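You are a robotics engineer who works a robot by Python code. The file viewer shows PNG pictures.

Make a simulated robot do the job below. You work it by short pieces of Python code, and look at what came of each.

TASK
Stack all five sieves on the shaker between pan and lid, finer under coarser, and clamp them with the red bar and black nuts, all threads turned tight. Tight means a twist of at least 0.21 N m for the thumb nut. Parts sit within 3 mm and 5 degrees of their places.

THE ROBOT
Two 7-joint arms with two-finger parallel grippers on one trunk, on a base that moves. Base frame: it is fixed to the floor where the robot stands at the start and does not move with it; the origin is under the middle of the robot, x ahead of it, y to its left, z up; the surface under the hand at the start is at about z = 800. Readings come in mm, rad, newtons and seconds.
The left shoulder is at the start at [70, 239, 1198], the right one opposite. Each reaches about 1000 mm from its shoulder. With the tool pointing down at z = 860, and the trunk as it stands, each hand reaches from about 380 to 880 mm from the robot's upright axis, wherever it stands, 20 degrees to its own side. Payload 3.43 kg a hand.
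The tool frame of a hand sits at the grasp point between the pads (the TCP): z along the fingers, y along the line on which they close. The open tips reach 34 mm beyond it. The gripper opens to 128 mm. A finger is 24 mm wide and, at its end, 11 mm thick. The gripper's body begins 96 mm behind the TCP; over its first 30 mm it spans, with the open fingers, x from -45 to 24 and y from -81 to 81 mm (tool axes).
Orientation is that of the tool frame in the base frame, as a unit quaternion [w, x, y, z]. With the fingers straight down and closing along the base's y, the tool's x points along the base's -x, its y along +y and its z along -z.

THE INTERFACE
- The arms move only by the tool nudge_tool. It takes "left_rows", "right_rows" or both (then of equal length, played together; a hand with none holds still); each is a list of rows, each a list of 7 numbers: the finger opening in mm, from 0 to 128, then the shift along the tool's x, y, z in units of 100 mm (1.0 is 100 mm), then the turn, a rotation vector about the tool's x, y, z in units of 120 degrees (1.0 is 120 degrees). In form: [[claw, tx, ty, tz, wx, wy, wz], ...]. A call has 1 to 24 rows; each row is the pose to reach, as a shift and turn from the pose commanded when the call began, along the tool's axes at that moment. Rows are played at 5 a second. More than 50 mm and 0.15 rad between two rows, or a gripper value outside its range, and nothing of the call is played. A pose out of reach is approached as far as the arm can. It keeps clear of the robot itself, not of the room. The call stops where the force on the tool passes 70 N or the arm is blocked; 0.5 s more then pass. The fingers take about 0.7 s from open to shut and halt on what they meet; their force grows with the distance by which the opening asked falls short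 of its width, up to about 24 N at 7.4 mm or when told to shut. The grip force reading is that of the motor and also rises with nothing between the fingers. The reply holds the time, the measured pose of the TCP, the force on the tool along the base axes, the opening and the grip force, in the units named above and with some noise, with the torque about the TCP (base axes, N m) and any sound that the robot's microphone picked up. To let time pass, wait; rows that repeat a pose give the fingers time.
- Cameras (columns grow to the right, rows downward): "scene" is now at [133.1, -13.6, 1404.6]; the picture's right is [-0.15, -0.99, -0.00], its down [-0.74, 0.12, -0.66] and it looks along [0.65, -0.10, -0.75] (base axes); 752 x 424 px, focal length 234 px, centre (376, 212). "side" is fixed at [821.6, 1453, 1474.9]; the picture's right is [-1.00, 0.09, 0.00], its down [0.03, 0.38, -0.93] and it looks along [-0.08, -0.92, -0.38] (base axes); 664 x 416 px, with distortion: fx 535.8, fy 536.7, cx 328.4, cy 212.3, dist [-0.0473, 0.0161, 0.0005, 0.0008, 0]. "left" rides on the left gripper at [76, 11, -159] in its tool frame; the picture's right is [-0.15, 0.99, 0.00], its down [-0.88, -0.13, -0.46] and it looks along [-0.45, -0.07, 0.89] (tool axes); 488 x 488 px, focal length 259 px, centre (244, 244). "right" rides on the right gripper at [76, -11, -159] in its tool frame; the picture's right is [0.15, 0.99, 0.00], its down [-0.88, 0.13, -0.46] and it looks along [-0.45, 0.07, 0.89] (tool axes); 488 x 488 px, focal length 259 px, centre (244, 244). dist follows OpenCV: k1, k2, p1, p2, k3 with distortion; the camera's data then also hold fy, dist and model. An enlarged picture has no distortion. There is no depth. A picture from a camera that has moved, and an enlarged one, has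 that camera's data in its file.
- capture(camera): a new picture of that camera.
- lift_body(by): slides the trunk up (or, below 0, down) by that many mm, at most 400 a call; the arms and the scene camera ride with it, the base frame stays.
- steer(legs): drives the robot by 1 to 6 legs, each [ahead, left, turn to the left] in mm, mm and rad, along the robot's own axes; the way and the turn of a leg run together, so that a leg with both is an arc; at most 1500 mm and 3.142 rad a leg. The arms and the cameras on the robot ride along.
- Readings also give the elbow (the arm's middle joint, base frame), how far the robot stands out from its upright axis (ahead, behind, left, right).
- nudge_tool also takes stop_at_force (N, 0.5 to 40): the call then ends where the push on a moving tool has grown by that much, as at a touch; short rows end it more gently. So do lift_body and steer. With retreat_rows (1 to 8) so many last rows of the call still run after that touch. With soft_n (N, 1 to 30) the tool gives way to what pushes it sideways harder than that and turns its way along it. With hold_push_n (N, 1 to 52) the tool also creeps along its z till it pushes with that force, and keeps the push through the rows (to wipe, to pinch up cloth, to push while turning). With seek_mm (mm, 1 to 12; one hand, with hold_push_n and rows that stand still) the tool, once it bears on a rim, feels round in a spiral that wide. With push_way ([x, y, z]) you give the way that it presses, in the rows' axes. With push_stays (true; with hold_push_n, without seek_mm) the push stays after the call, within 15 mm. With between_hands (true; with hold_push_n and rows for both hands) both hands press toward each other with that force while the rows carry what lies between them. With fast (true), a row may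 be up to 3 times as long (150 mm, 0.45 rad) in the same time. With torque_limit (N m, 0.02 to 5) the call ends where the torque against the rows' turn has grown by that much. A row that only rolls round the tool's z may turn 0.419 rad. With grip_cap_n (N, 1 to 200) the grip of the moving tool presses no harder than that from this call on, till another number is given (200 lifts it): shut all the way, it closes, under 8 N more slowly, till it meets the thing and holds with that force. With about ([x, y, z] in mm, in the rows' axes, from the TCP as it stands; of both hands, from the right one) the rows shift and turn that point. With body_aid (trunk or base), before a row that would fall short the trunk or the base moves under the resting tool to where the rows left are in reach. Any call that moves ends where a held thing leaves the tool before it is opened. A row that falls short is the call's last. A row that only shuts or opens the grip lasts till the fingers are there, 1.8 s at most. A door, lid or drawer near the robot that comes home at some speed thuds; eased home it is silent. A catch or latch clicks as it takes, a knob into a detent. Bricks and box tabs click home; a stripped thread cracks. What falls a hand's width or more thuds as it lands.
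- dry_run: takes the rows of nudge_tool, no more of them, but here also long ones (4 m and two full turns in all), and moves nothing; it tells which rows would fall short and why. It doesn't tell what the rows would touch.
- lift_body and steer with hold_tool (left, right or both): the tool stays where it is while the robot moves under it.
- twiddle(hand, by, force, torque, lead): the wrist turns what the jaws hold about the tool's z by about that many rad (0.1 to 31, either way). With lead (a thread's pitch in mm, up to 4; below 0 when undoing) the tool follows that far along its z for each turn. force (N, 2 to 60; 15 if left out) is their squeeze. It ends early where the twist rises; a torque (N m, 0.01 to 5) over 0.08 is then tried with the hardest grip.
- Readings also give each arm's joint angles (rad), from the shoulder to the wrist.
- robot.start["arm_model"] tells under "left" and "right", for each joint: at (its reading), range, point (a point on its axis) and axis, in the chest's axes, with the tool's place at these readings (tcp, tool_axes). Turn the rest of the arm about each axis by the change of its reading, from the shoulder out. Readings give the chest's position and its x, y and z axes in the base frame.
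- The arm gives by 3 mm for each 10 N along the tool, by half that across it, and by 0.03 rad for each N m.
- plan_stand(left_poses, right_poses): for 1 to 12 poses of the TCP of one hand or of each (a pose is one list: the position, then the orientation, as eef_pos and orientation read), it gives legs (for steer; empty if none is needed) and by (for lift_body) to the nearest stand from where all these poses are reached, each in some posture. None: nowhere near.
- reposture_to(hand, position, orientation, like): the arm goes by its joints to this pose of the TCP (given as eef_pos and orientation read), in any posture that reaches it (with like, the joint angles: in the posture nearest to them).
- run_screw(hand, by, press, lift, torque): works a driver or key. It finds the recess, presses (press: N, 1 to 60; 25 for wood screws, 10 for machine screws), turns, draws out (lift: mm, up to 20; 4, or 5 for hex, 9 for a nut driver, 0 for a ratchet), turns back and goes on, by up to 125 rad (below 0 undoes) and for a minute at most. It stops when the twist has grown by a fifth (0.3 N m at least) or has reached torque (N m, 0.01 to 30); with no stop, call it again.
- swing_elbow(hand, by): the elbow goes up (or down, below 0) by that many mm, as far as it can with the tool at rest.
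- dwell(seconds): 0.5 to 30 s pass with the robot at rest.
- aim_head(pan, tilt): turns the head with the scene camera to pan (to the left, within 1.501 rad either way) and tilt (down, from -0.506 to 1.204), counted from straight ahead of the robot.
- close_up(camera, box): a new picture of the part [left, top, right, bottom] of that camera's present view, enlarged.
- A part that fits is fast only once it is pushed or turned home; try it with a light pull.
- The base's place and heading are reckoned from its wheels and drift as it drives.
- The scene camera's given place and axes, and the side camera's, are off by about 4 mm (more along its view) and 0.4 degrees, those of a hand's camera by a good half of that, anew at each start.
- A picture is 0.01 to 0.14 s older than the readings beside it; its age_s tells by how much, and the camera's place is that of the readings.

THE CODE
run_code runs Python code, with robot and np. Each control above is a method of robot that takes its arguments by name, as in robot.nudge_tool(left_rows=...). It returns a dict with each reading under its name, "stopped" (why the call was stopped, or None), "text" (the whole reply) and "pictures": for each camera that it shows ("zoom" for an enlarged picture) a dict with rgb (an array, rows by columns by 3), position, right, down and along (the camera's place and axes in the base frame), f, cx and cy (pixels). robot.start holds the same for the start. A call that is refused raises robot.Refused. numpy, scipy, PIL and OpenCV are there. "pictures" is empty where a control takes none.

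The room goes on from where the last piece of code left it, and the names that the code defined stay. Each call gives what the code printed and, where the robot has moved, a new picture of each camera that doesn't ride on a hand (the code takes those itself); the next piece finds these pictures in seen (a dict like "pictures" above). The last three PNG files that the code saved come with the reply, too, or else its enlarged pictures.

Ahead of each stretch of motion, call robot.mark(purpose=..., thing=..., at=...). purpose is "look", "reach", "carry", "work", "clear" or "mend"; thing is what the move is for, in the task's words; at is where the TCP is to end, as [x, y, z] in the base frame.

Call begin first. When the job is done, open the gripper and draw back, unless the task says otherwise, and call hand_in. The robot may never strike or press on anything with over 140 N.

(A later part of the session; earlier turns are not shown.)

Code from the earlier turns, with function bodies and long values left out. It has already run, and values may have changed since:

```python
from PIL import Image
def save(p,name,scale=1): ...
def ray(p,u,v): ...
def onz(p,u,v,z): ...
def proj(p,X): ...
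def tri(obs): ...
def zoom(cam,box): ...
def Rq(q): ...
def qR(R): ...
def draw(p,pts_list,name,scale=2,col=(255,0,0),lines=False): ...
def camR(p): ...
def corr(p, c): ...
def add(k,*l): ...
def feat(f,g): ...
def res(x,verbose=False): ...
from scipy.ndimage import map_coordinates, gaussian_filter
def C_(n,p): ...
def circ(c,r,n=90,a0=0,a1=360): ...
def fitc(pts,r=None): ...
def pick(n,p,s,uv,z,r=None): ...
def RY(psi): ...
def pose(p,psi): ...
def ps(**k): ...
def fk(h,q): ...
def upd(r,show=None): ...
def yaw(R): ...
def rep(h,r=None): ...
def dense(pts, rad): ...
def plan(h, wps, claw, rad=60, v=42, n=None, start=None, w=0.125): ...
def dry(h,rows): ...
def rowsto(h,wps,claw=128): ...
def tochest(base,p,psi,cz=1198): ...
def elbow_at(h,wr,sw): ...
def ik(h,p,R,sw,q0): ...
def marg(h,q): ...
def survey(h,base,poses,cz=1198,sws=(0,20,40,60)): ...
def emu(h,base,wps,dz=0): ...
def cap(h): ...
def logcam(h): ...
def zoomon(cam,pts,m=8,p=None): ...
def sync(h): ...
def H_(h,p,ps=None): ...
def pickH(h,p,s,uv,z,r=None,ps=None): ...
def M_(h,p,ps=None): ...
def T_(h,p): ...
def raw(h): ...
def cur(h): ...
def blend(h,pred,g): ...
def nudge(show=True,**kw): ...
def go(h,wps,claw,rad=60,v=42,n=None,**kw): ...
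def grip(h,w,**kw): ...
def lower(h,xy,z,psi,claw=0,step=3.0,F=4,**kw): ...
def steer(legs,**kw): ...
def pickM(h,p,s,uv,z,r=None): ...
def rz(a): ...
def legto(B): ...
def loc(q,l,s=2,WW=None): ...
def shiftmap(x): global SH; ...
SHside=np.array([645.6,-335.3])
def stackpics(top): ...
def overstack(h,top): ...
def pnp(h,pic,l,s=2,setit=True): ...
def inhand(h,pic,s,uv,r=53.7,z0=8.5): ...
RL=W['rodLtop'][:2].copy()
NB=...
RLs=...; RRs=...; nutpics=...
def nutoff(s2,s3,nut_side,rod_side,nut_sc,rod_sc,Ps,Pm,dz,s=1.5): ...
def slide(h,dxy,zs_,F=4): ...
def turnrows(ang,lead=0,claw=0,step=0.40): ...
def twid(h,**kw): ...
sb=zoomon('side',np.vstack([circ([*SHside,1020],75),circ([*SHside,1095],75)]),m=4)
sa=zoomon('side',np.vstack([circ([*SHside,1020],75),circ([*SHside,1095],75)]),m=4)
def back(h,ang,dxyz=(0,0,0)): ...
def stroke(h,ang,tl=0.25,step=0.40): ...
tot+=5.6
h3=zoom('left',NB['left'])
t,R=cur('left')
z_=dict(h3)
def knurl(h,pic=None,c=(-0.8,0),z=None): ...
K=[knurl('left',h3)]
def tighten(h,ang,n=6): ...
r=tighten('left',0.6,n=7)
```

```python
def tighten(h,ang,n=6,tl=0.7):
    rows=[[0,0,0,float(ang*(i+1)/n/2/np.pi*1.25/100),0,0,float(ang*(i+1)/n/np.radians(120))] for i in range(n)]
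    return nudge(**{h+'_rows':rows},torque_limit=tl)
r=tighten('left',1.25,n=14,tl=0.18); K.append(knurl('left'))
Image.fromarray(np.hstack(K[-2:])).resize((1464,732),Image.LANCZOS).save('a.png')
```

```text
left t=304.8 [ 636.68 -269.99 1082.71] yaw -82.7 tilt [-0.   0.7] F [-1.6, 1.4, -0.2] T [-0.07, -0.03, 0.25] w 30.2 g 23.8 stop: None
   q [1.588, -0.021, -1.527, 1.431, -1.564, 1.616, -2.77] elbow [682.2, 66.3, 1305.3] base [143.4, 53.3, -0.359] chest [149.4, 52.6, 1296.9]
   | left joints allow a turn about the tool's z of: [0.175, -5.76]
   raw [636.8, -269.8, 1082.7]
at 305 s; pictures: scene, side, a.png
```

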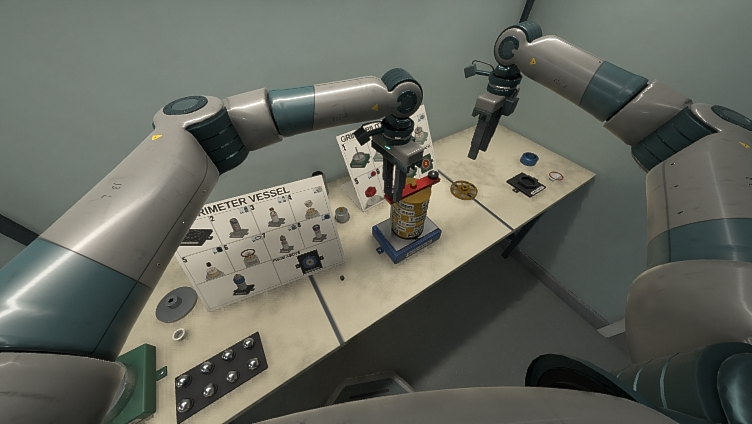

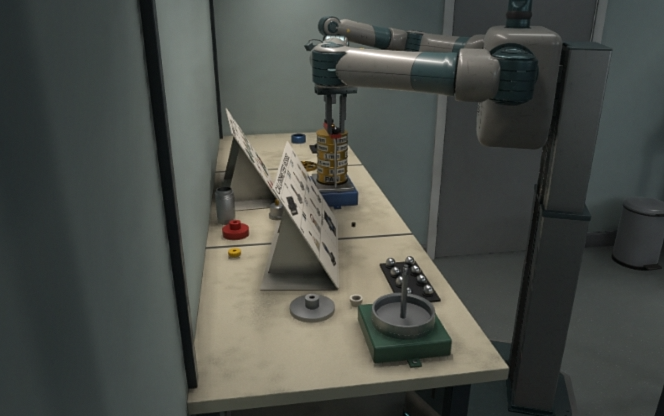

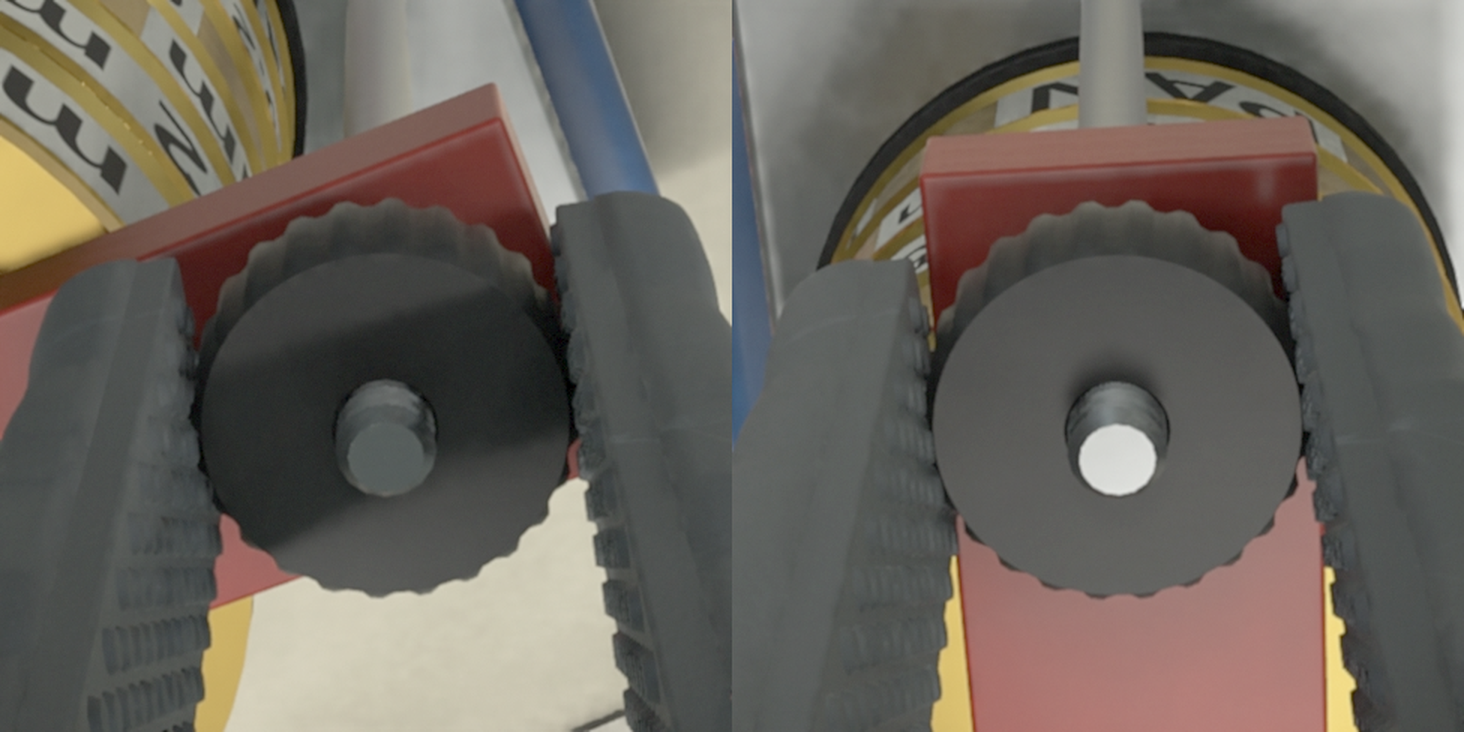

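```python
def avgzoom(cam,box,n=6):
    zs=[zoom(cam,box) for i in range(n)]; z=dict(zs[0]); z['rgb']=np.mean([a['rgb'].astype(float) for a in zs],0); return z
def boxat(cam,P,hw):
    uv=proj(C_(cam,cap(cam)),np.array(P))[0]; return [uv[0]-hw[0],uv[1]-hw[1],uv[0]+hw[0],uv[1]+hw[1]]
bx=boxat('side',[*SHside,1058],(24,15))
zb=avgzoom('side',bx); print(zb['f'],sa['f'])
Image.fromarray((255*(zb['rgb']/255.)**0.6).astype(np.uint8)).resize((1328,832),Image.LANCZOS).save('a.png')
Image.fromarray((255*(sa['rgb']/255.)**0.6).astype(np.uint8)).crop((200,90,460,253)).resize((1328,832),Image.LANCZOS).save('b.png')
save(cap('right'),'c.png',1.5)
```

```text
7393.5 5537.5
at 305 s; pictures: a.png, b.png, c.png
```

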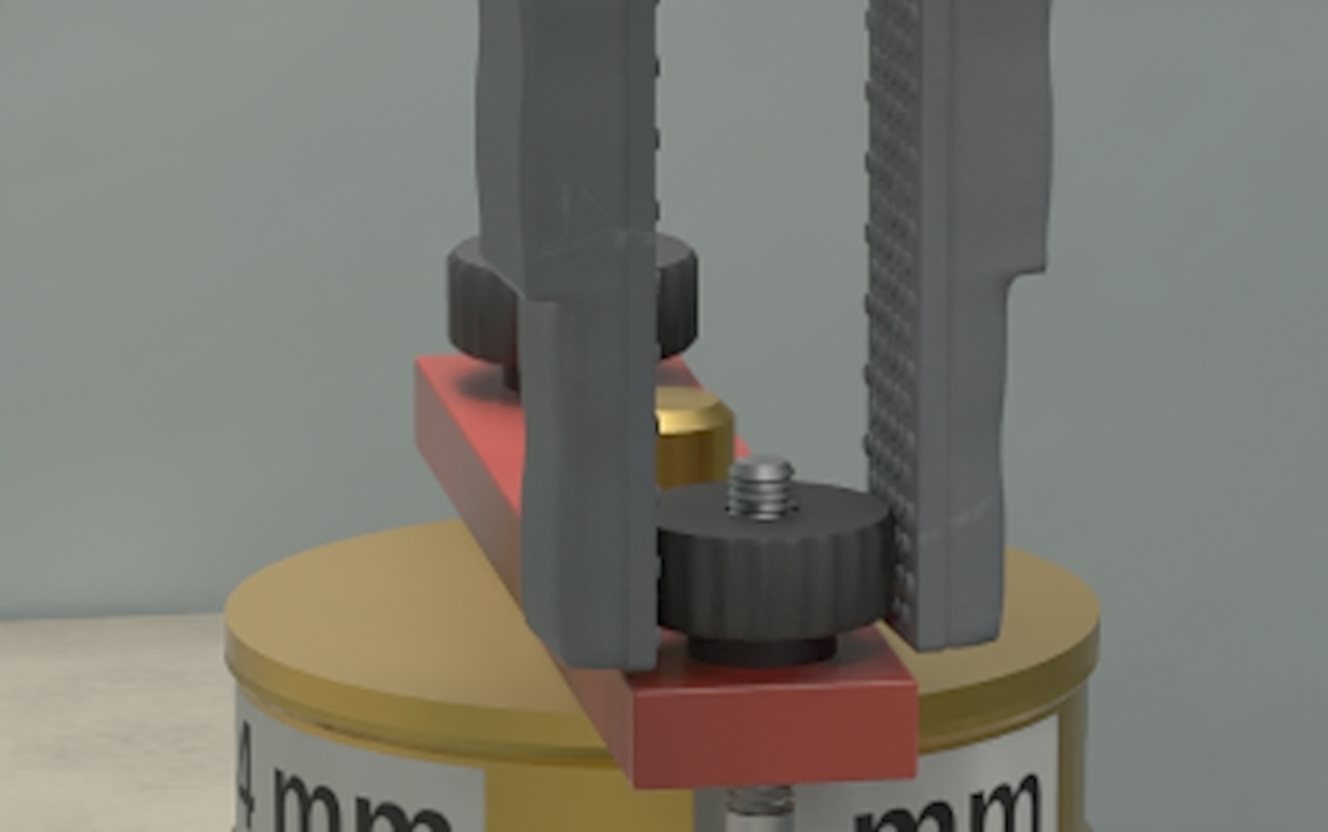

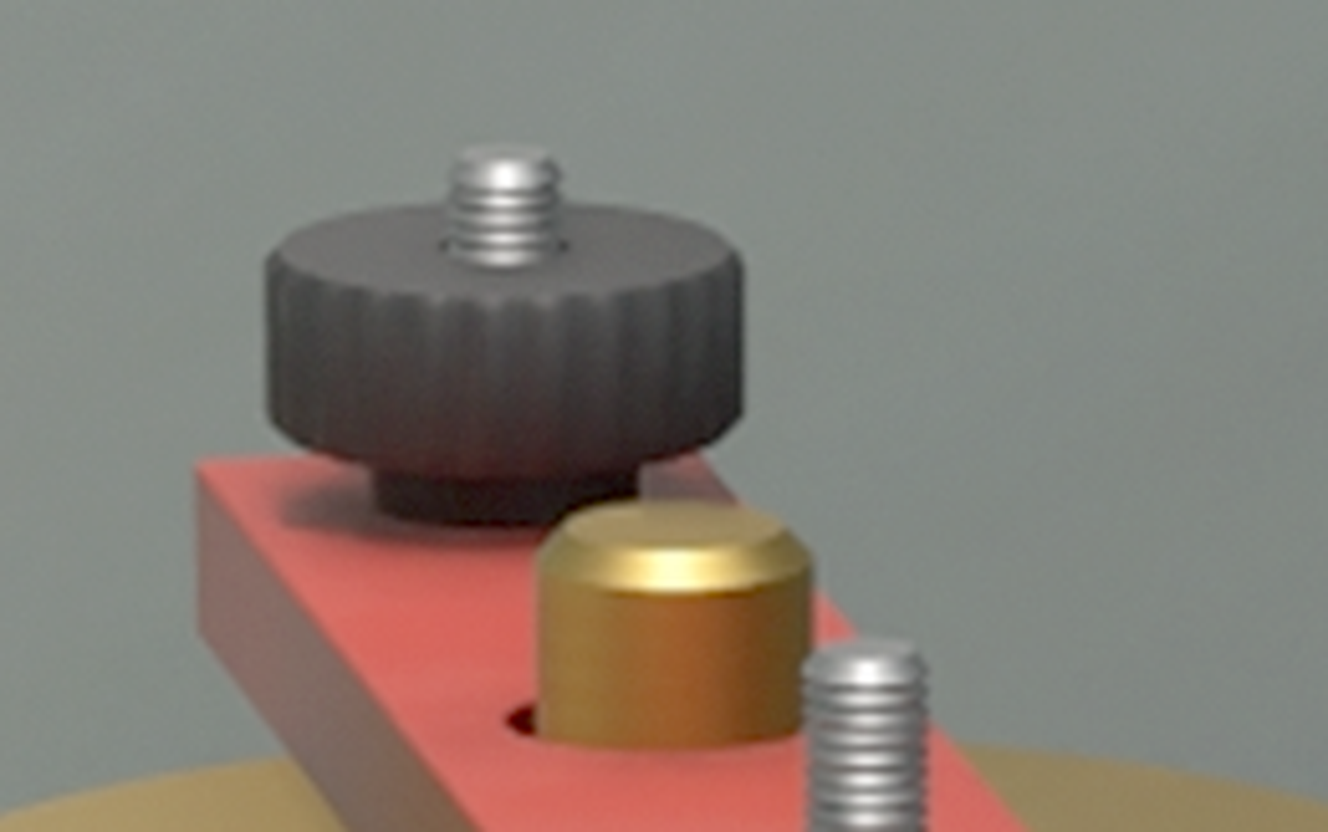

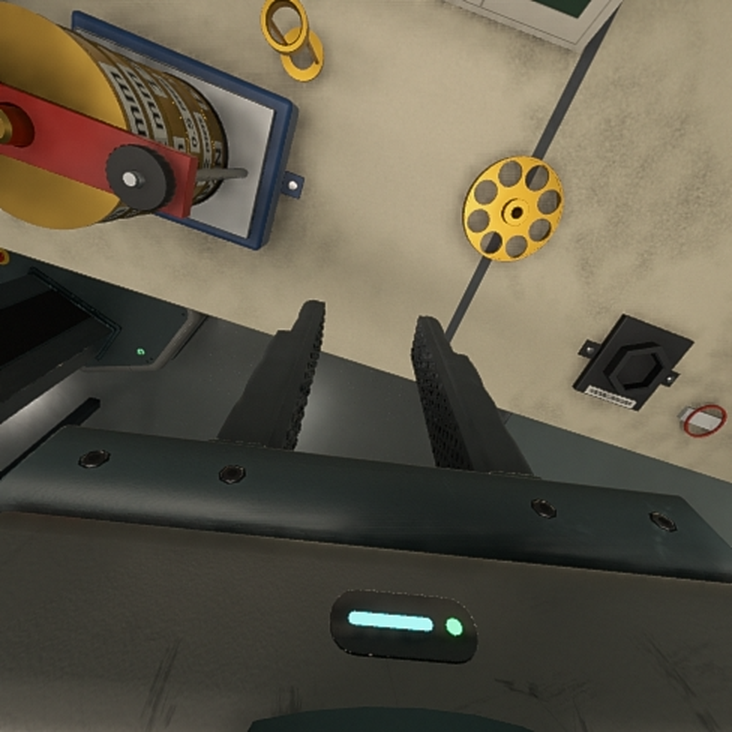

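```python
def edgez(pic,Ps,rad,z0,angs,rng=1.6,sign=0):
    q=C_('side',pic); g=gaussian_filter(np.asarray(pic['rgb'],float)[...,1],0.8); out=[]
    a0=np.arctan2(Ps[1]-q['position'][1],Ps[0]-q['position'][0])
    for a in angs:
        zz=np.linspace(z0+rng,z0-rng,161); P_=np.array([[Ps[0]+rad*np.cos(a0+np.radians(a)),Ps[1]+rad*np.sin(a0+np.radians(a)),z] for z in zz])
        uv=proj(q,P_)-0.5; pr=map_coordinates(g,[uv[:,1],uv[:,0]],order=3); d=np.gradient(pr); d=np.abs(d) if sign==0 else d*sign
        w=np.clip(d-0.5*d.max(),0,None); out.append((w*zz).sum()/w.sum())
    return np.array(out)
def same(): 
    zs=[zoomon('side',np.vstack([circ([*SHside,1020],75),circ([*SHside,1095],75)]),m=4) for i in range(4)]; z=dict(zs[0]); z['rgb']=np.mean([a['rgb'].astype(float) for a in zs],0); return z
sn=same()
# centre the rod axes on the picture
q=C_('side',sa); 
def recentre(Ps,u):
    u0=proj(q,[*Ps,1066])[0][0]; u1=proj(q,[Ps[0]+1,Ps[1],1066])[0][0]; return np.array([Ps[0]+(u-u0)/(u1-u0),Ps[1]])
RRc=recentre(RRs,200+506/5.108); RLc=recentre(RLs,200+866/5.108); print(RRc,RLc)
print('rod tops R',edgez(sa,RRc,3,1069.1,[-20,0,20],0.9),edgez(sb,RRc,3,1069.1,[-20,0,20],0.9),'L',edgez(sa,RLc,3,1069.1,[-40,-20,0],0.9),edgez(sn,RLc,3,1069.1,[-40,-20,0],0.9))
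A=[-45,-38,-30,-22]
print('nut R before',edgez(sb,RRc,15.2,1064,A),'after',edgez(sa,RRc,15.2,1063.5,A),'now',edgez(sn,RRc,15.2,1063.5,[-55,-50]),edgez(sa,RRc,15.2,1063.5,[-55,-50]))
print('nut L now',edgez(sn,RLc,15.2,1063.5,A))
def prof(pic,Ps):
    g=np.asarray(pic['rgb'],float)[...,1]; zz=np.linspace(1072,1062,101); a0=np.arctan2(Ps[1]-q['position'][1],Ps[0]-q['position'][0])
    uv=proj(q,np.array([[Ps[0]-4*np.cos(a0),Ps[1]-4*np.sin(a0),z] for z in zz]))-0.5; pr=map_coordinates(g,[uv[:,1],uv[:,0]],order=3)
    return [round(zz[i],2) for i in range(1,100) if pr[i]>pr[i-1] and pr[i]>pr[i+1] and pr[i]>100]
print('thread glints',prof(sa,RRc),prof(sa,RLc))
Image.fromarray(np.hstack([sb['rgb'][90:370,160:510],sn['rgb'][90:370,160:510].astype(np.uint8)])).resize((1400,560),Image.LANCZOS).save('a.png')
```

```text
[ 649.98 -407.57] [ 640.98 -263.03]
rod tops R [1068.46 1068.43 1068.43] [1068.44 1068.42 1068.4 ] L [1069.59 1068.46 1068.4 ] [1069.34 1068.66 1068.39]
nut R before [1064.24 1064.25 1064.25 1064.22] after [1063.19 1063.11 1063.22 1063.12] now [1063.19 1063.14] [1063.16 1063.1 ]
nut L now [1063.76 1063.75 1063.83 1063.74]
thread glints [np.float64(1070.9), np.float64(1069.2), np.float64(1068.8), np.float64(1067.3), np.float64(1066.1), np.float64(1064.8), np.float64(1063.5)] [np.float64(1070.9), np.float64(1069.5), np.float64(1068.9), np.float64(1067.5), np.float64(1066.3), np.float64(1065.0), np.float64(1063.7), np.float64(1062.5)]
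at 305 s; pictures: a.png
```

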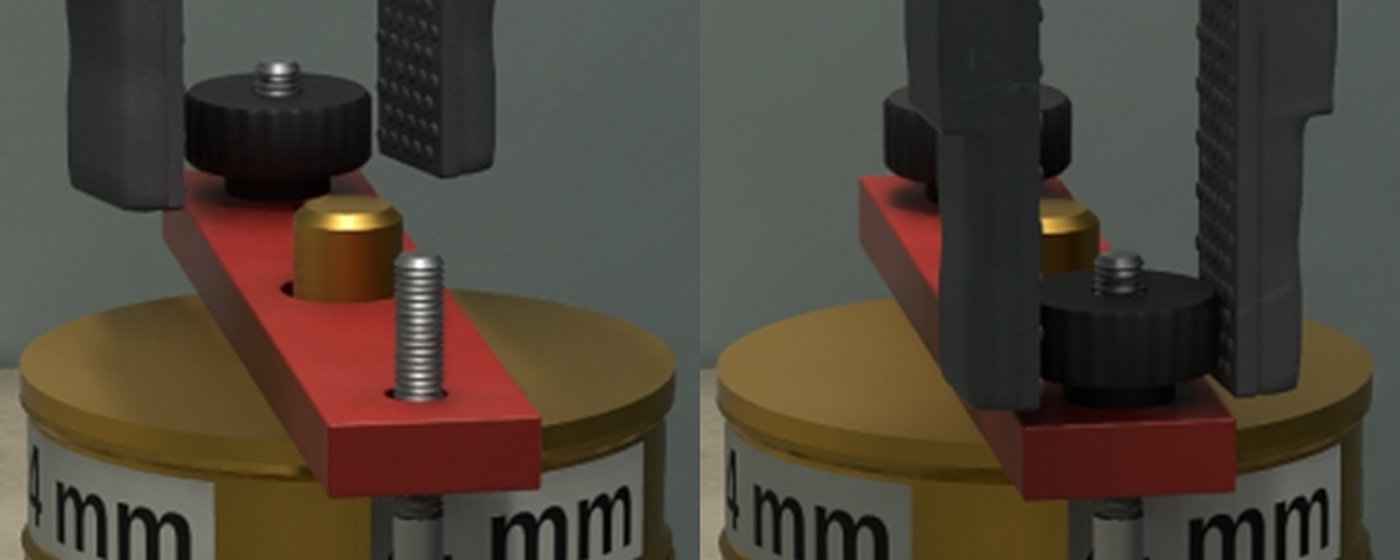

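```python
r=back('left',6*np.pi/8); r=grip('left',0); K.append(knurl('left'))
print('nut L',edgez(same(),RLc,15.2,1063.5,A))
r=tighten('left',1.0,n=11,tl=0.42); K.append(knurl('left'))
Image.fromarray(np.hstack(K[-2:])).resize((1464,732),Image.LANCZOS).save('a.png')
sn=same(); print('nut L',edgez(sn,RLc,15.2,1063.5,A)); save(sn,'b.png',1.5)
```

```text
left t=305.4 [ 637.15 -270.24 1082.78] yaw -82.8 tilt [-0.6  1.9] F [0.2, 0.4, -0.6] T [-0.01, 0.03, -0.02] w 41.2 g 0.0 stop: None
   q [1.588, -0.021, -1.527, 1.429, -1.562, 1.616, -2.78] elbow [682.2, 66.3, 1305.3] base [143.5, 53.3, -0.359] chest [150.0, 52.3, 1296.9]
   | left joints allow a turn about the tool's z of: [0.175, -5.76]
   raw [638.0, -270.7, 1082.9]
left t=307.4 [ 636.78 -270.47 1083.31] yaw 52.2 tilt [0.9 1.9] F [-0.3, 0.5, 0.2] T [0.0, -0.01, -0.03] w 41.2 g 0.0 stop: None
   q [1.597, -0.021, -1.539, 1.436, -1.557, 1.606, -0.417] elbow [682.0, 67.4, 1308.4] base [143.4, 53.3, -0.359] chest [149.7, 52.4, 1296.9]
   | left joints allow a turn about the tool's z of: [2.443, -3.491]
   raw [636.1, -270.9, 1084.3]
left t=307.9 [ 636.54 -270.62 1083.69] yaw 52.2 tilt [ 1.2 -0. ] F [1.7, -1.2, 0.7] T [-0.09, 0.03, 0.02] w 31.0 g 23.8 stop: None
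   q [1.595, -0.017, -1.536, 1.44, -1.557, 1.602, -0.415] elbow [681.4, 66.8, 1306.3] base [143.5, 53.3, -0.359] chest [150.0, 52.2, 1296.9]
   | left joints allow a turn about the tool's z of: [2.443, -3.491]
   raw [636.1, -270.9, 1084.4]
nut L [1062.8  1064.33 1063.83 1063.75]
left t=310.4 [ 637.5 -270.8 1082. ] yaw 28.8 tilt [3.4 2.9] F [4.3, -0.3, 0.9] T [-0.09, 0.0, -0.22] w 30.1 g 24.2 stop: stopped in row 7 (left hand): the torque grew by the amount asked; the commanded pose is now the measured one
   q [1.595, -0.019, -1.536, 1.436, -1.559, 1.607, -0.824] elbow [681.4, 66.8, 1306.3] base [143.5, 53.3, -0.359] chest [150.3, 52.2, 1296.9]
   | left joints allow a turn about the tool's z of: [2.094, -3.84]
   | stopped in row 7 (left hand): the torque grew by the amount asked; the commanded pose is now the measured one
   raw [637.5, -270.8, 1082.0]
nut L [1063.99 1063.68 1062.84 1062.77]
at 310 s; pictures: scene, side, a.png, b.png
```

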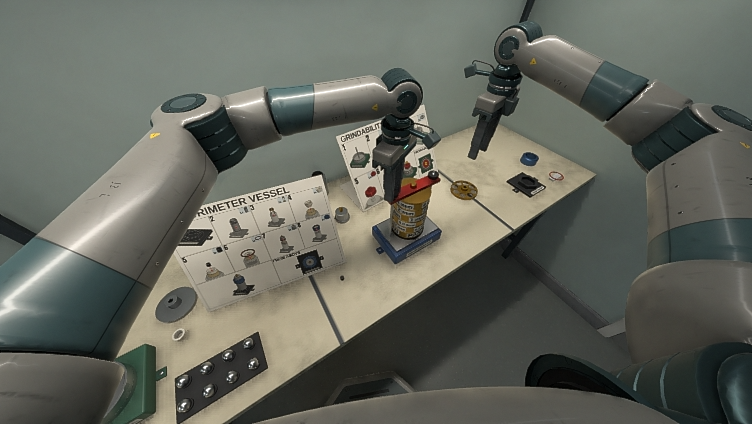

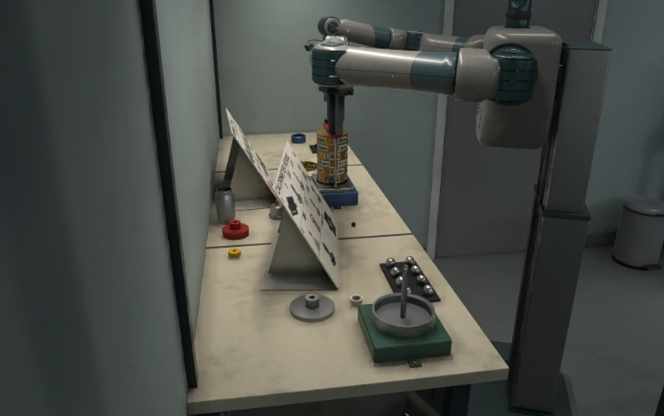

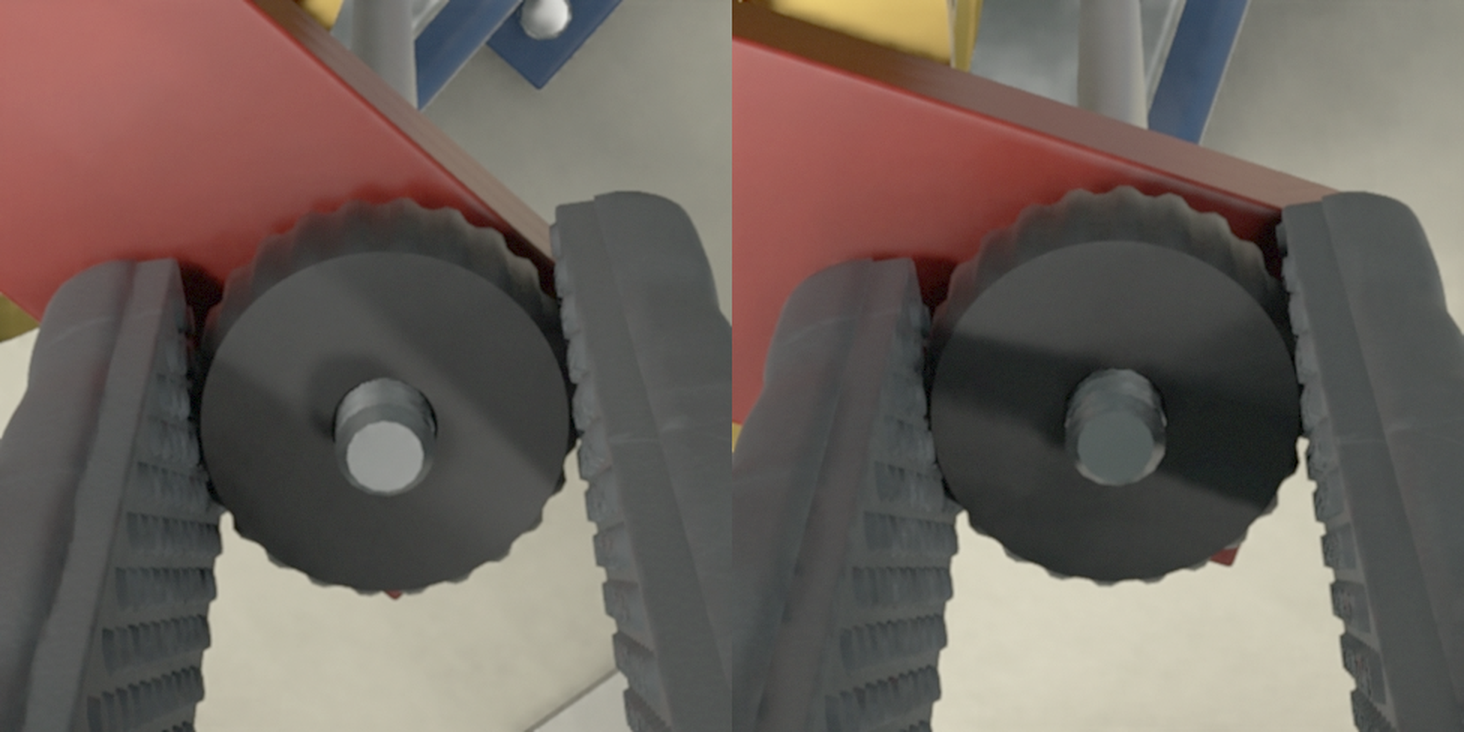

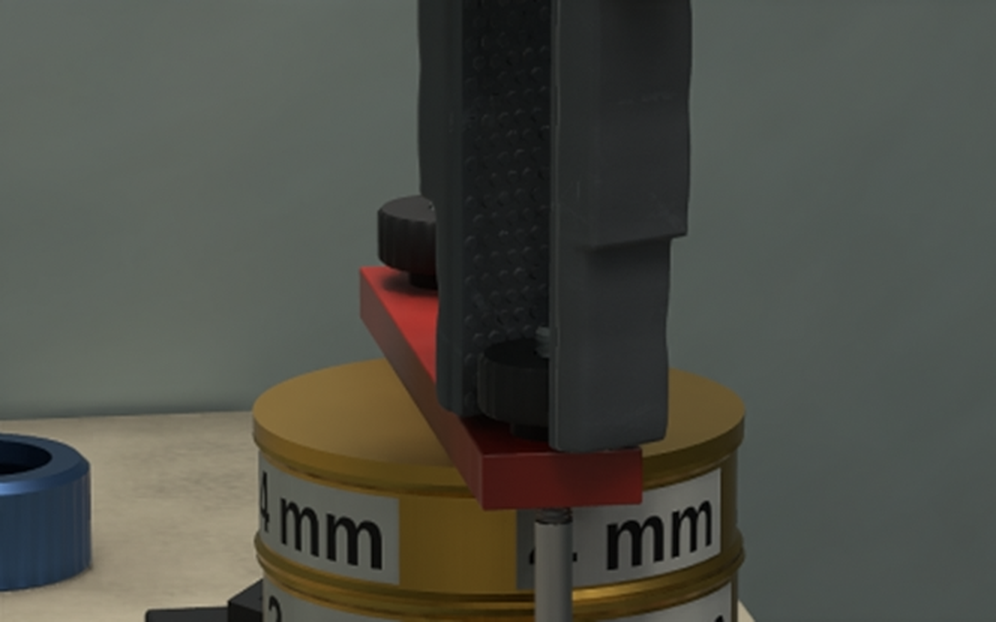

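```python
r=tighten('left',0.10,n=4,tl=1.2); K.append(knurl('left'))
Image.fromarray(np.hstack(K[-2:])).resize((1464,732),Image.LANCZOS).save('a.png')
```

```text
left t=311.6 [ 637.57 -270.8  1081.99] yaw 23.7 tilt [3.4 2.9] F [1.6, -0.7, 0.3] T [-0.03, -0.01, 0.48] w 30.6 g 23.6 stop: None
   q [1.597, -0.019, -1.538, 1.436, -1.559, 1.607, -0.895] elbow [680.0, 65.1, 1310.7] base [143.4, 53.3, -0.357] chest [150.2, 52.2, 1296.9]
   | left joints allow a turn about the tool's z of: [1.92, -4.014]
   raw [637.7, -270.8, 1082.0]
at 312 s; pictures: scene, side, a.png
```

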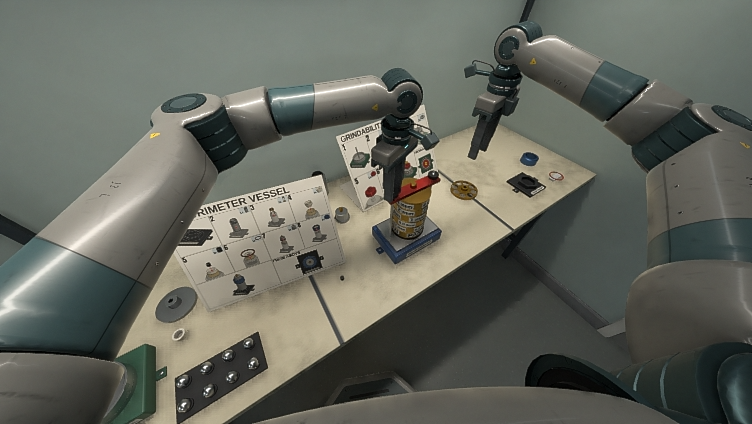

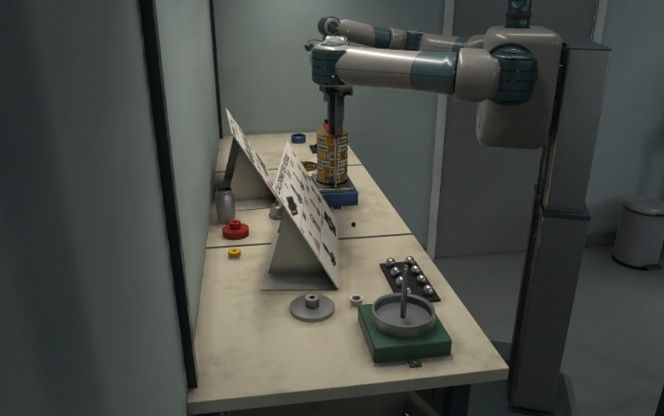

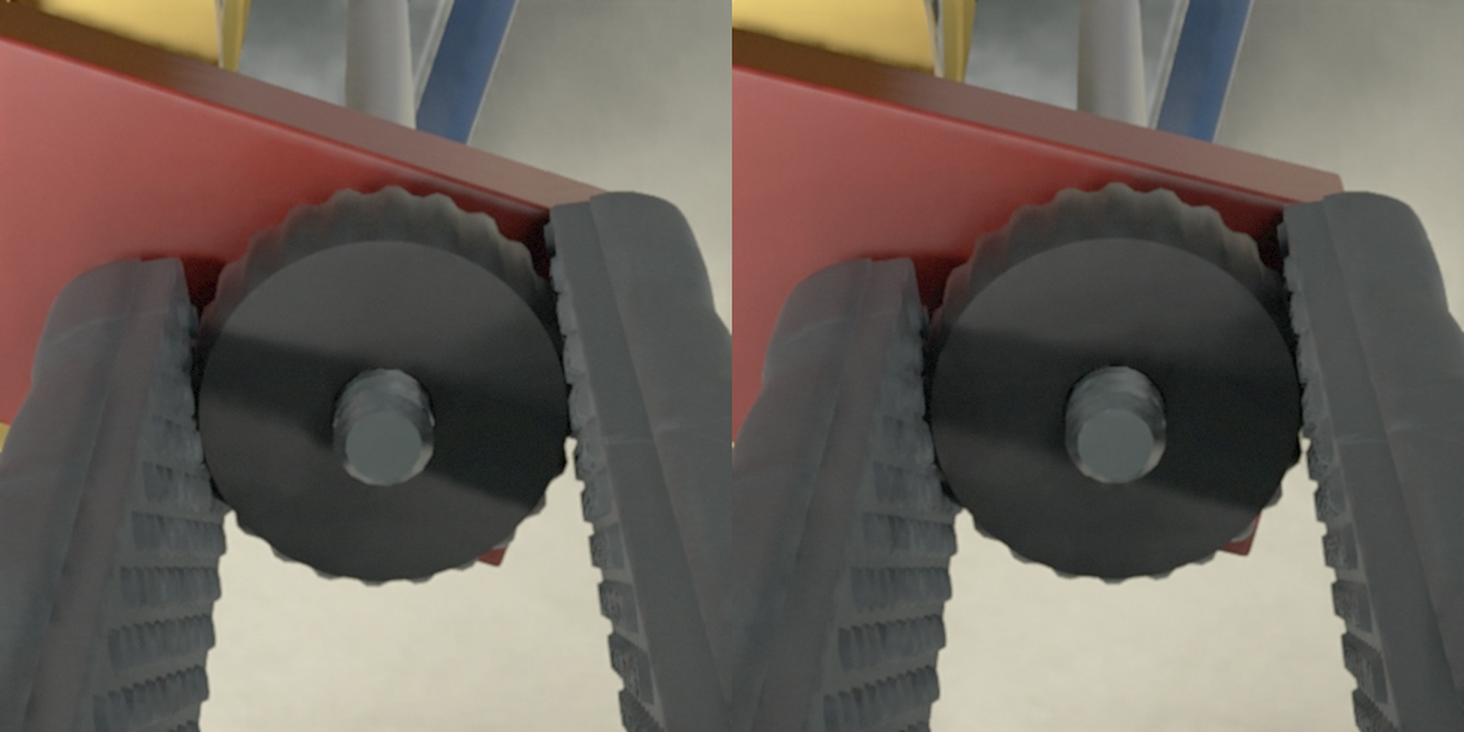

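```python
t=cur('left')[0]
wp=[([t[0]-1,t[1],1140],20),([570,-30,1150],-10)]
robot.mark(purpose='clear',thing='black nut (left)',at=[570,-30,1150])
r=grip('left',48)
rows,ab=plan('left',wp,(48,48),rad=20,v=40); txt=dry('left',rows); print(txt)
for i in range(4,len(rows)): rows[i][0]=100
assert 'every row' in txt
r=nudge(left_rows=rows)
robot.mark(purpose='reach',thing='black nut (right)',at=[644.3,-414.6,1084])
r=go('right',[([644.0,-414.6,1126],-110)],48,v=36)
h3=zoom('right',[200,150,295,245]); t,R=cur('right')
z_=dict(h3); z_['rgb']=(255*(h3['rgb']/255.)**0.6).astype(np.uint8)
draw(T_('right',z_),[circ([0,0,t[2]-1063.2],15.6,24),circ([0,0,t[2]-1068.6],3,12)],'a.png',1.5)
sn=same(); save(sn,'b.png',1.5); print('nut L',edgez(sn,RLc,15.2,1063.5,A),'nut R',edgez(sn,RRc,15.2,1063.5,A))
```

```text
left t=312.3 [ 637.44 -270.69 1081.96] yaw 23.8 tilt [3.4 2.9] F [0.7, 0.0, 0.6] T [0.03, 0.0, 0.0] w 48.4 g 0.0 stop: None
   q [1.595, -0.019, -1.538, 1.436, -1.557, 1.607, -0.913] elbow [680.5, 69.0, 1309.5] base [143.4, 53.3, -0.359] chest [149.8, 52.4, 1296.9]
   | left joints allow a turn about the tool's z of: [1.92, -4.014]
   raw [637.2, -270.5, 1081.9]
every row is in reach
left t=314.7 [ 570.04  -29.86 1150.17] yaw -10.0 tilt [-0.2 -2.1] F [0.5, 0.6, -0.6] T [-0.03, 0.0, 0.01] w 99.5 g 0.0 stop: None
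   q [1.651, 0.461, -1.372, 2.239, -1.374, 1.705, -1.159] elbow [724.5, 270.1, 1335.9] base [143.4, 53.3, -0.359] chest [148.3, 52.6, 1296.8]
   | left joints allow a turn about the tool's z of: [1.745, -4.887]
   raw [570.1, -29.6, 1150.5]
right t=317.1 [ 643.69 -414.15 1126.35] yaw -110.1 tilt [ 0.8 -1.1] F [-0.3, -0.4, 0.3] T [0.0, -0.01, -0.02] w 47.4 g 0.0 stop: None
   q [1.529, 0.754, -1.321, 1.695, -1.581, 1.792, -0.639] elbow [345.4, -560.7, 1290.2] base [143.4, 53.3, -0.359] chest [148.5, 53.0, 1296.8]
   | right joints allow a turn about the tool's z of: [3.665, -2.269]
   raw [643.1, -413.3, 1127.0]
nut L [1063.76 1063.76 1063.81 1063.74] nut R [1063.23 1063.16 1063.21 1063.13]
at 317 s; pictures: scene, side, a.png, b.png
```

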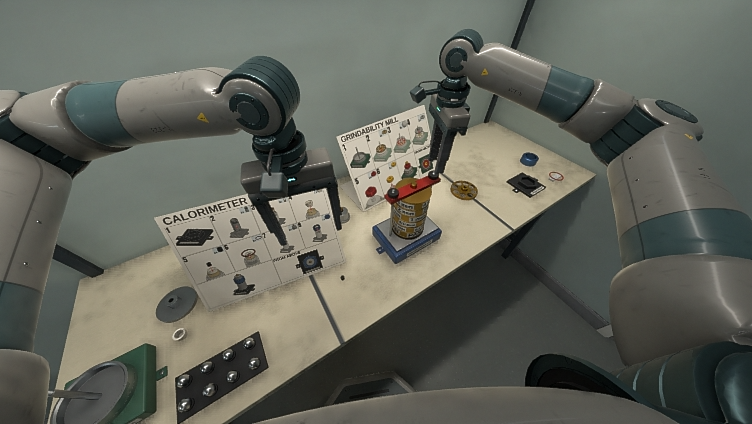

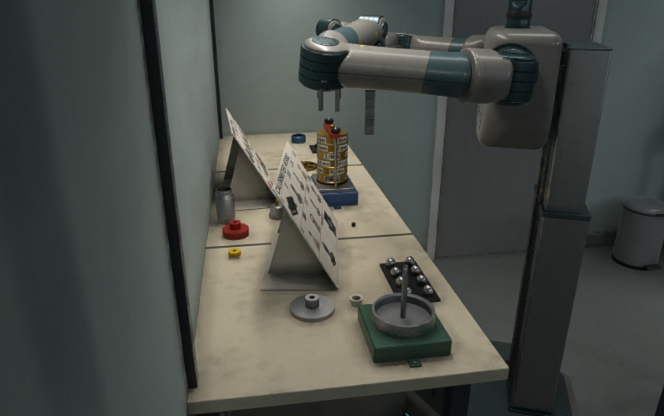

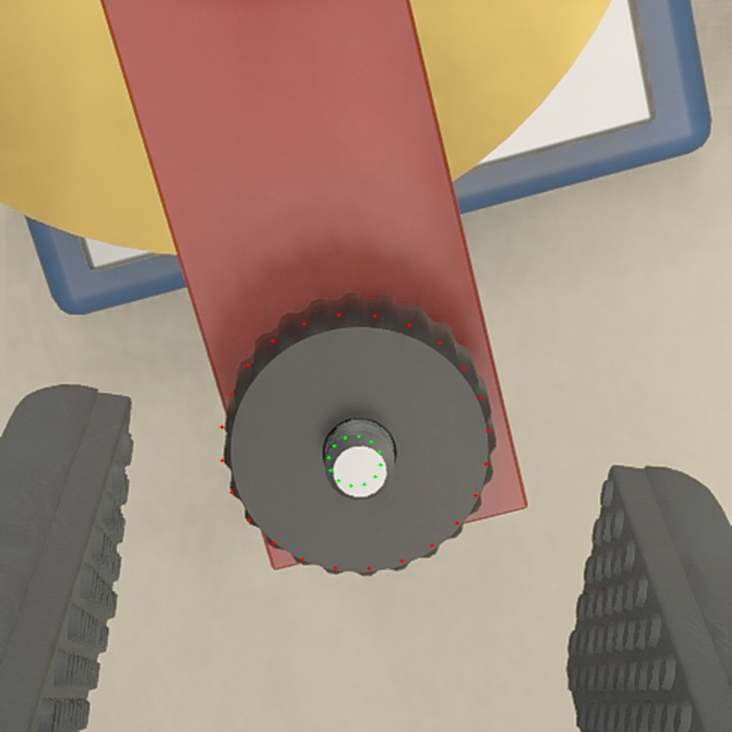

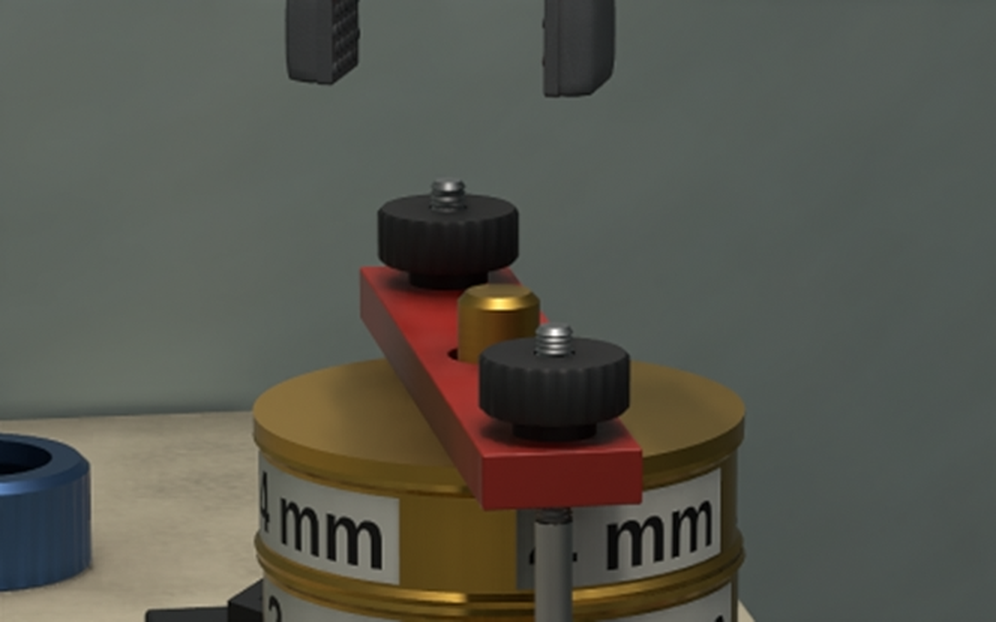

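```python
o=onz(T_('right',h3),359.5/1.5,471.5/1.5,t[2]-1068.9); print(o)
c=(t+R@o)[:2]
r=go('right',[([*c,1083.3],-110)],48,v=22)
robot.mark(purpose='work',thing='black nut (right)',at=[float(c[0]),float(c[1]),1083])
r=grip('right',0); K=[knurl('right')]
r=tighten('right',0.2,n=6,tl=1.2); K.append(knurl('right'))
Image.fromarray(np.hstack(K[-2:])).resize((1464,732),Image.LANCZOS).save('a.png')
```

```text
[-1.03  0.69 57.45]
right t=318.3 [ 643.74 -414.89 1083.4 ] yaw -110.1 tilt [ 0.4 -0.6] F [-0.2, 0.1, 0.5] T [0.0, 0.03, 0.01] w 47.4 g 0.0 stop: None
   q [1.466, 0.763, -1.342, 1.703, -1.634, 1.733, -0.648] elbow [340.3, -565.8, 1271.4] base [143.4, 53.3, -0.359] chest [148.6, 53.0, 1296.8]
   | right joints allow a turn about the tool's z of: [3.665, -2.269]
   raw [643.2, -413.9, 1083.6]
right t=319.6 [ 643.48 -414.47 1083.4 ] yaw -110.1 tilt [ 0.1 -1.3] F [-0.5, 1.8, 0.1] T [-0.02, -0.06, -0.04] w 30.5 g 24.0 stop: None
   q [1.464, 0.763, -1.34, 1.702, -1.632, 1.733, -0.653] elbow [339.8, -563.2, 1268.3] base [143.4, 53.3, -0.357] chest [148.7, 52.8, 1297.7]
   | right joints allow a turn about the tool's z of: [3.665, -2.269]
   raw [643.0, -413.7, 1083.4]
right t=321.2 [ 643.14 -415.08 1083.31] yaw -121.2 tilt [-1.6  0.6] F [-2.5, -0.6, 0.6] T [0.03, 0.11, 0.43] w 30.1 g 23.1 stop: None
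   q [1.461, 0.763, -1.335, 1.696, -1.63, 1.738, -0.473] elbow [342.2, -564.1, 1270.4] base [143.4, 53.3, -0.359] chest [148.4, 52.4, 1297.7]
   | right joints allow a turn about the tool's z of: [3.491, -2.443]
   raw [642.5, -416.2, 1083.2]
at 321 s; pictures: scene, side, a.png
```

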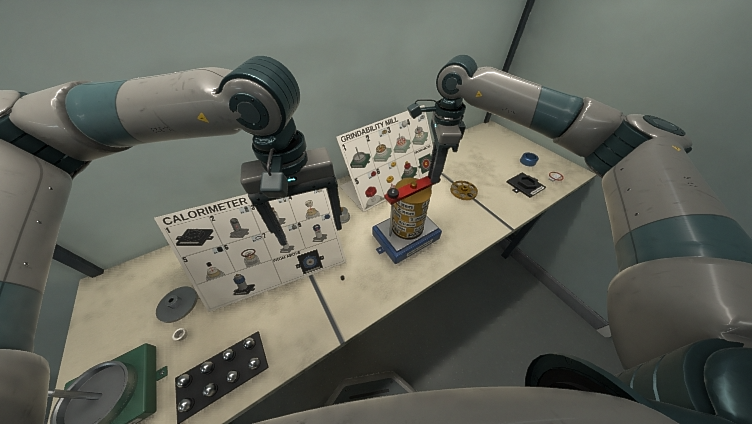

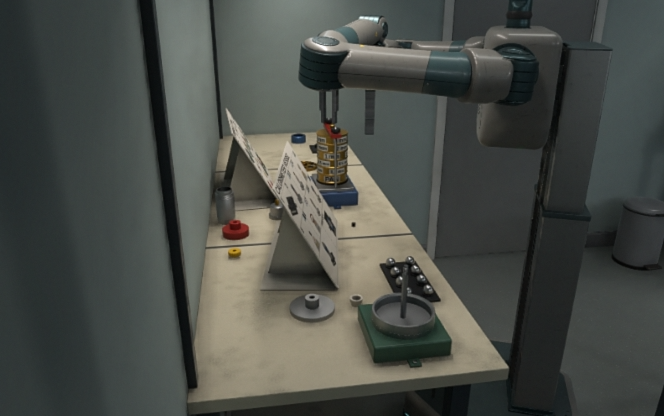

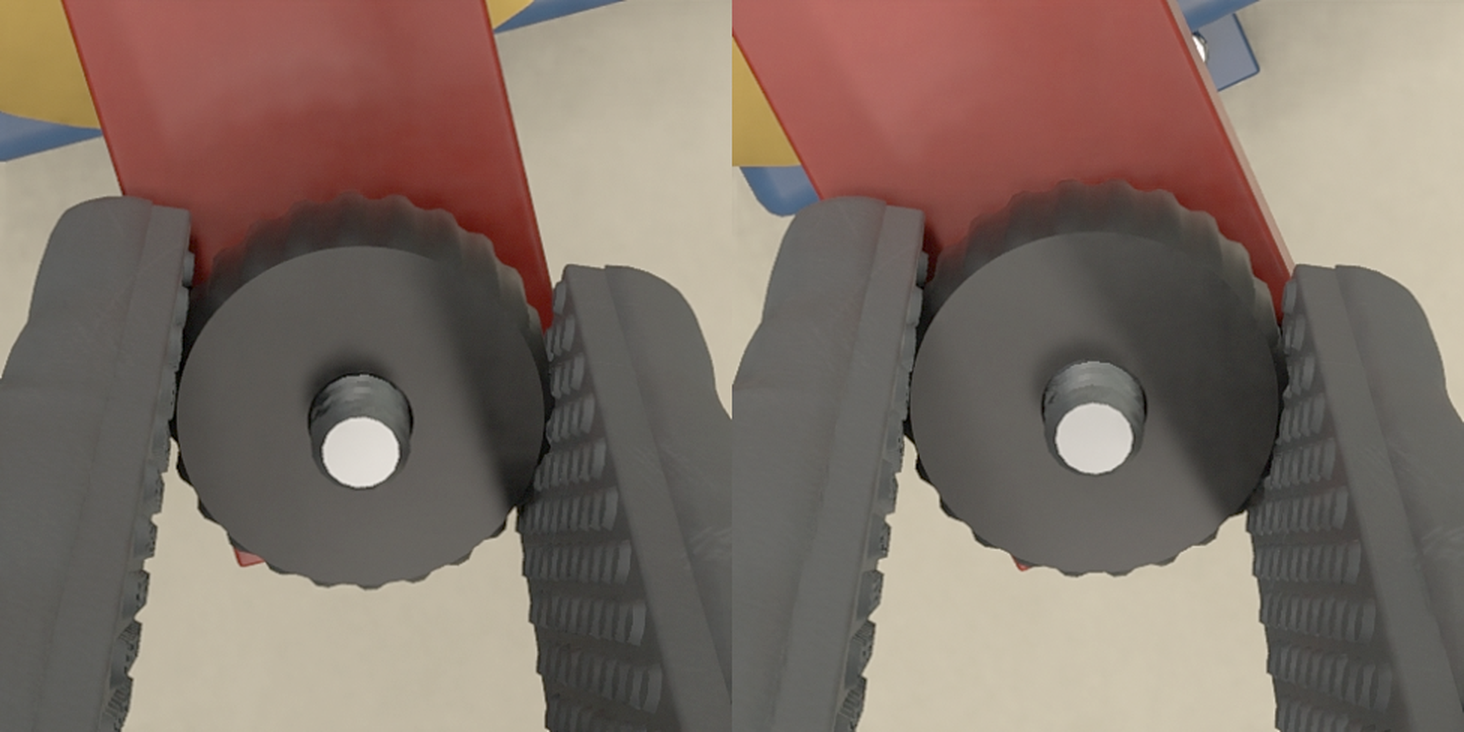

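```python
sn=same()
def edgeP(pic,P,rng=2.0,ch=None):
    q=C_('side',pic); im=np.asarray(pic['rgb'],float); g=gaussian_filter(im[...,1] if ch is None else im@np.array(ch),0.8)
    zz=np.linspace(rng,-rng,161); uv=proj(q,np.array(P)+np.outer(zz,[0,0,1]))-0.5; pr=map_coordinates(g,[uv[:,1],uv[:,0]],order=3); d=np.abs(np.gradient(pr))
    w=np.clip(d-0.5*d.max(),0,None); return round(float(P[2]+(w*zz).sum()/w.sum()),2)
u=(RLc-RRc)/np.linalg.norm(RLc-RRc); v=np.array([u[1],-u[0]]); Cc=(RLc+RRc)/2
for nm,pic in (('flat',sb),('R only',sa),('now',sn)):
    print(nm,'bar L top',[edgeP(pic,[*(Cc+90*u+k*v),1045.5+(4 if nm=='R only' else 0)],ch=[1,0,0]) for k in(-13,13)],
      'bar L bottom',[edgeP(pic,[*(Cc+90*u+k*v),1034+(4 if nm=='R only' else 0)],ch=[1,-1,0]) for k in(-12,12)],
      'bar R top',[edgeP(pic,[*(Cc-90*u+k*v),1045],2.5,ch=[1,-1,0]) for k in(14.5,15.5)],
      'lid far',[edgeP(pic,[*(Cc+54.3*np.array([np.cos(a),np.sin(a)])),1034],ch=[1,0,-1]) for a in np.radians([-60,-50,-135,-145])],
      'lid near',[edgeP(pic,[*(Cc+54.3*np.array([np.cos(a),np.sin(a)])),1034],1.5) for a in np.radians([50,60,70])])
print('nut R',edgez(sn,RRc,15.2,1063.5,[-30,-22,22,30]),'L',edgez(sn,RLc,15.2,1063.5,A))
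s2=avgzoom('side',boxat('side',[*SHside,965],(60,38)),3); save(s2,'a.png',2)
Image.fromarray(np.hstack([p_['rgb'][90:415,160:510].astype(np.uint8) for p_ in (sb,sa,sn)])).resize((1575,487),Image.LANCZOS).save('b.png')
```

```text
flat bar L top [1046.96, 1047.0] bar L bottom [1035.56, 1035.63] bar R top [1046.93, 1044.31] lid far [1034.84, 1034.89, 1034.91, 1034.9] lid near [1035.05, 1035.15, 1034.73]
R only bar L top [1050.81, 1050.8] bar L bottom [1039.38, 1039.4] bar R top [1045.72, 1045.68] lid far [1034.58, 1034.59, 1034.61, 1034.64] lid near [1034.94, 1034.96, 1035.08]
now bar L top [1046.48, 1046.5] bar L bottom [1035.16, 1035.2] bar R top [1043.14, 1043.34] lid far [1034.23, 1034.3, 1034.2, 1034.22] lid near [1034.19, 1034.91, 1034.68]
nut R [1063.2  1063.11 1063.14 1063.21] L [1063.76 1063.76 1063.81 1063.73]
at 321 s; pictures: a.png, b.png
```

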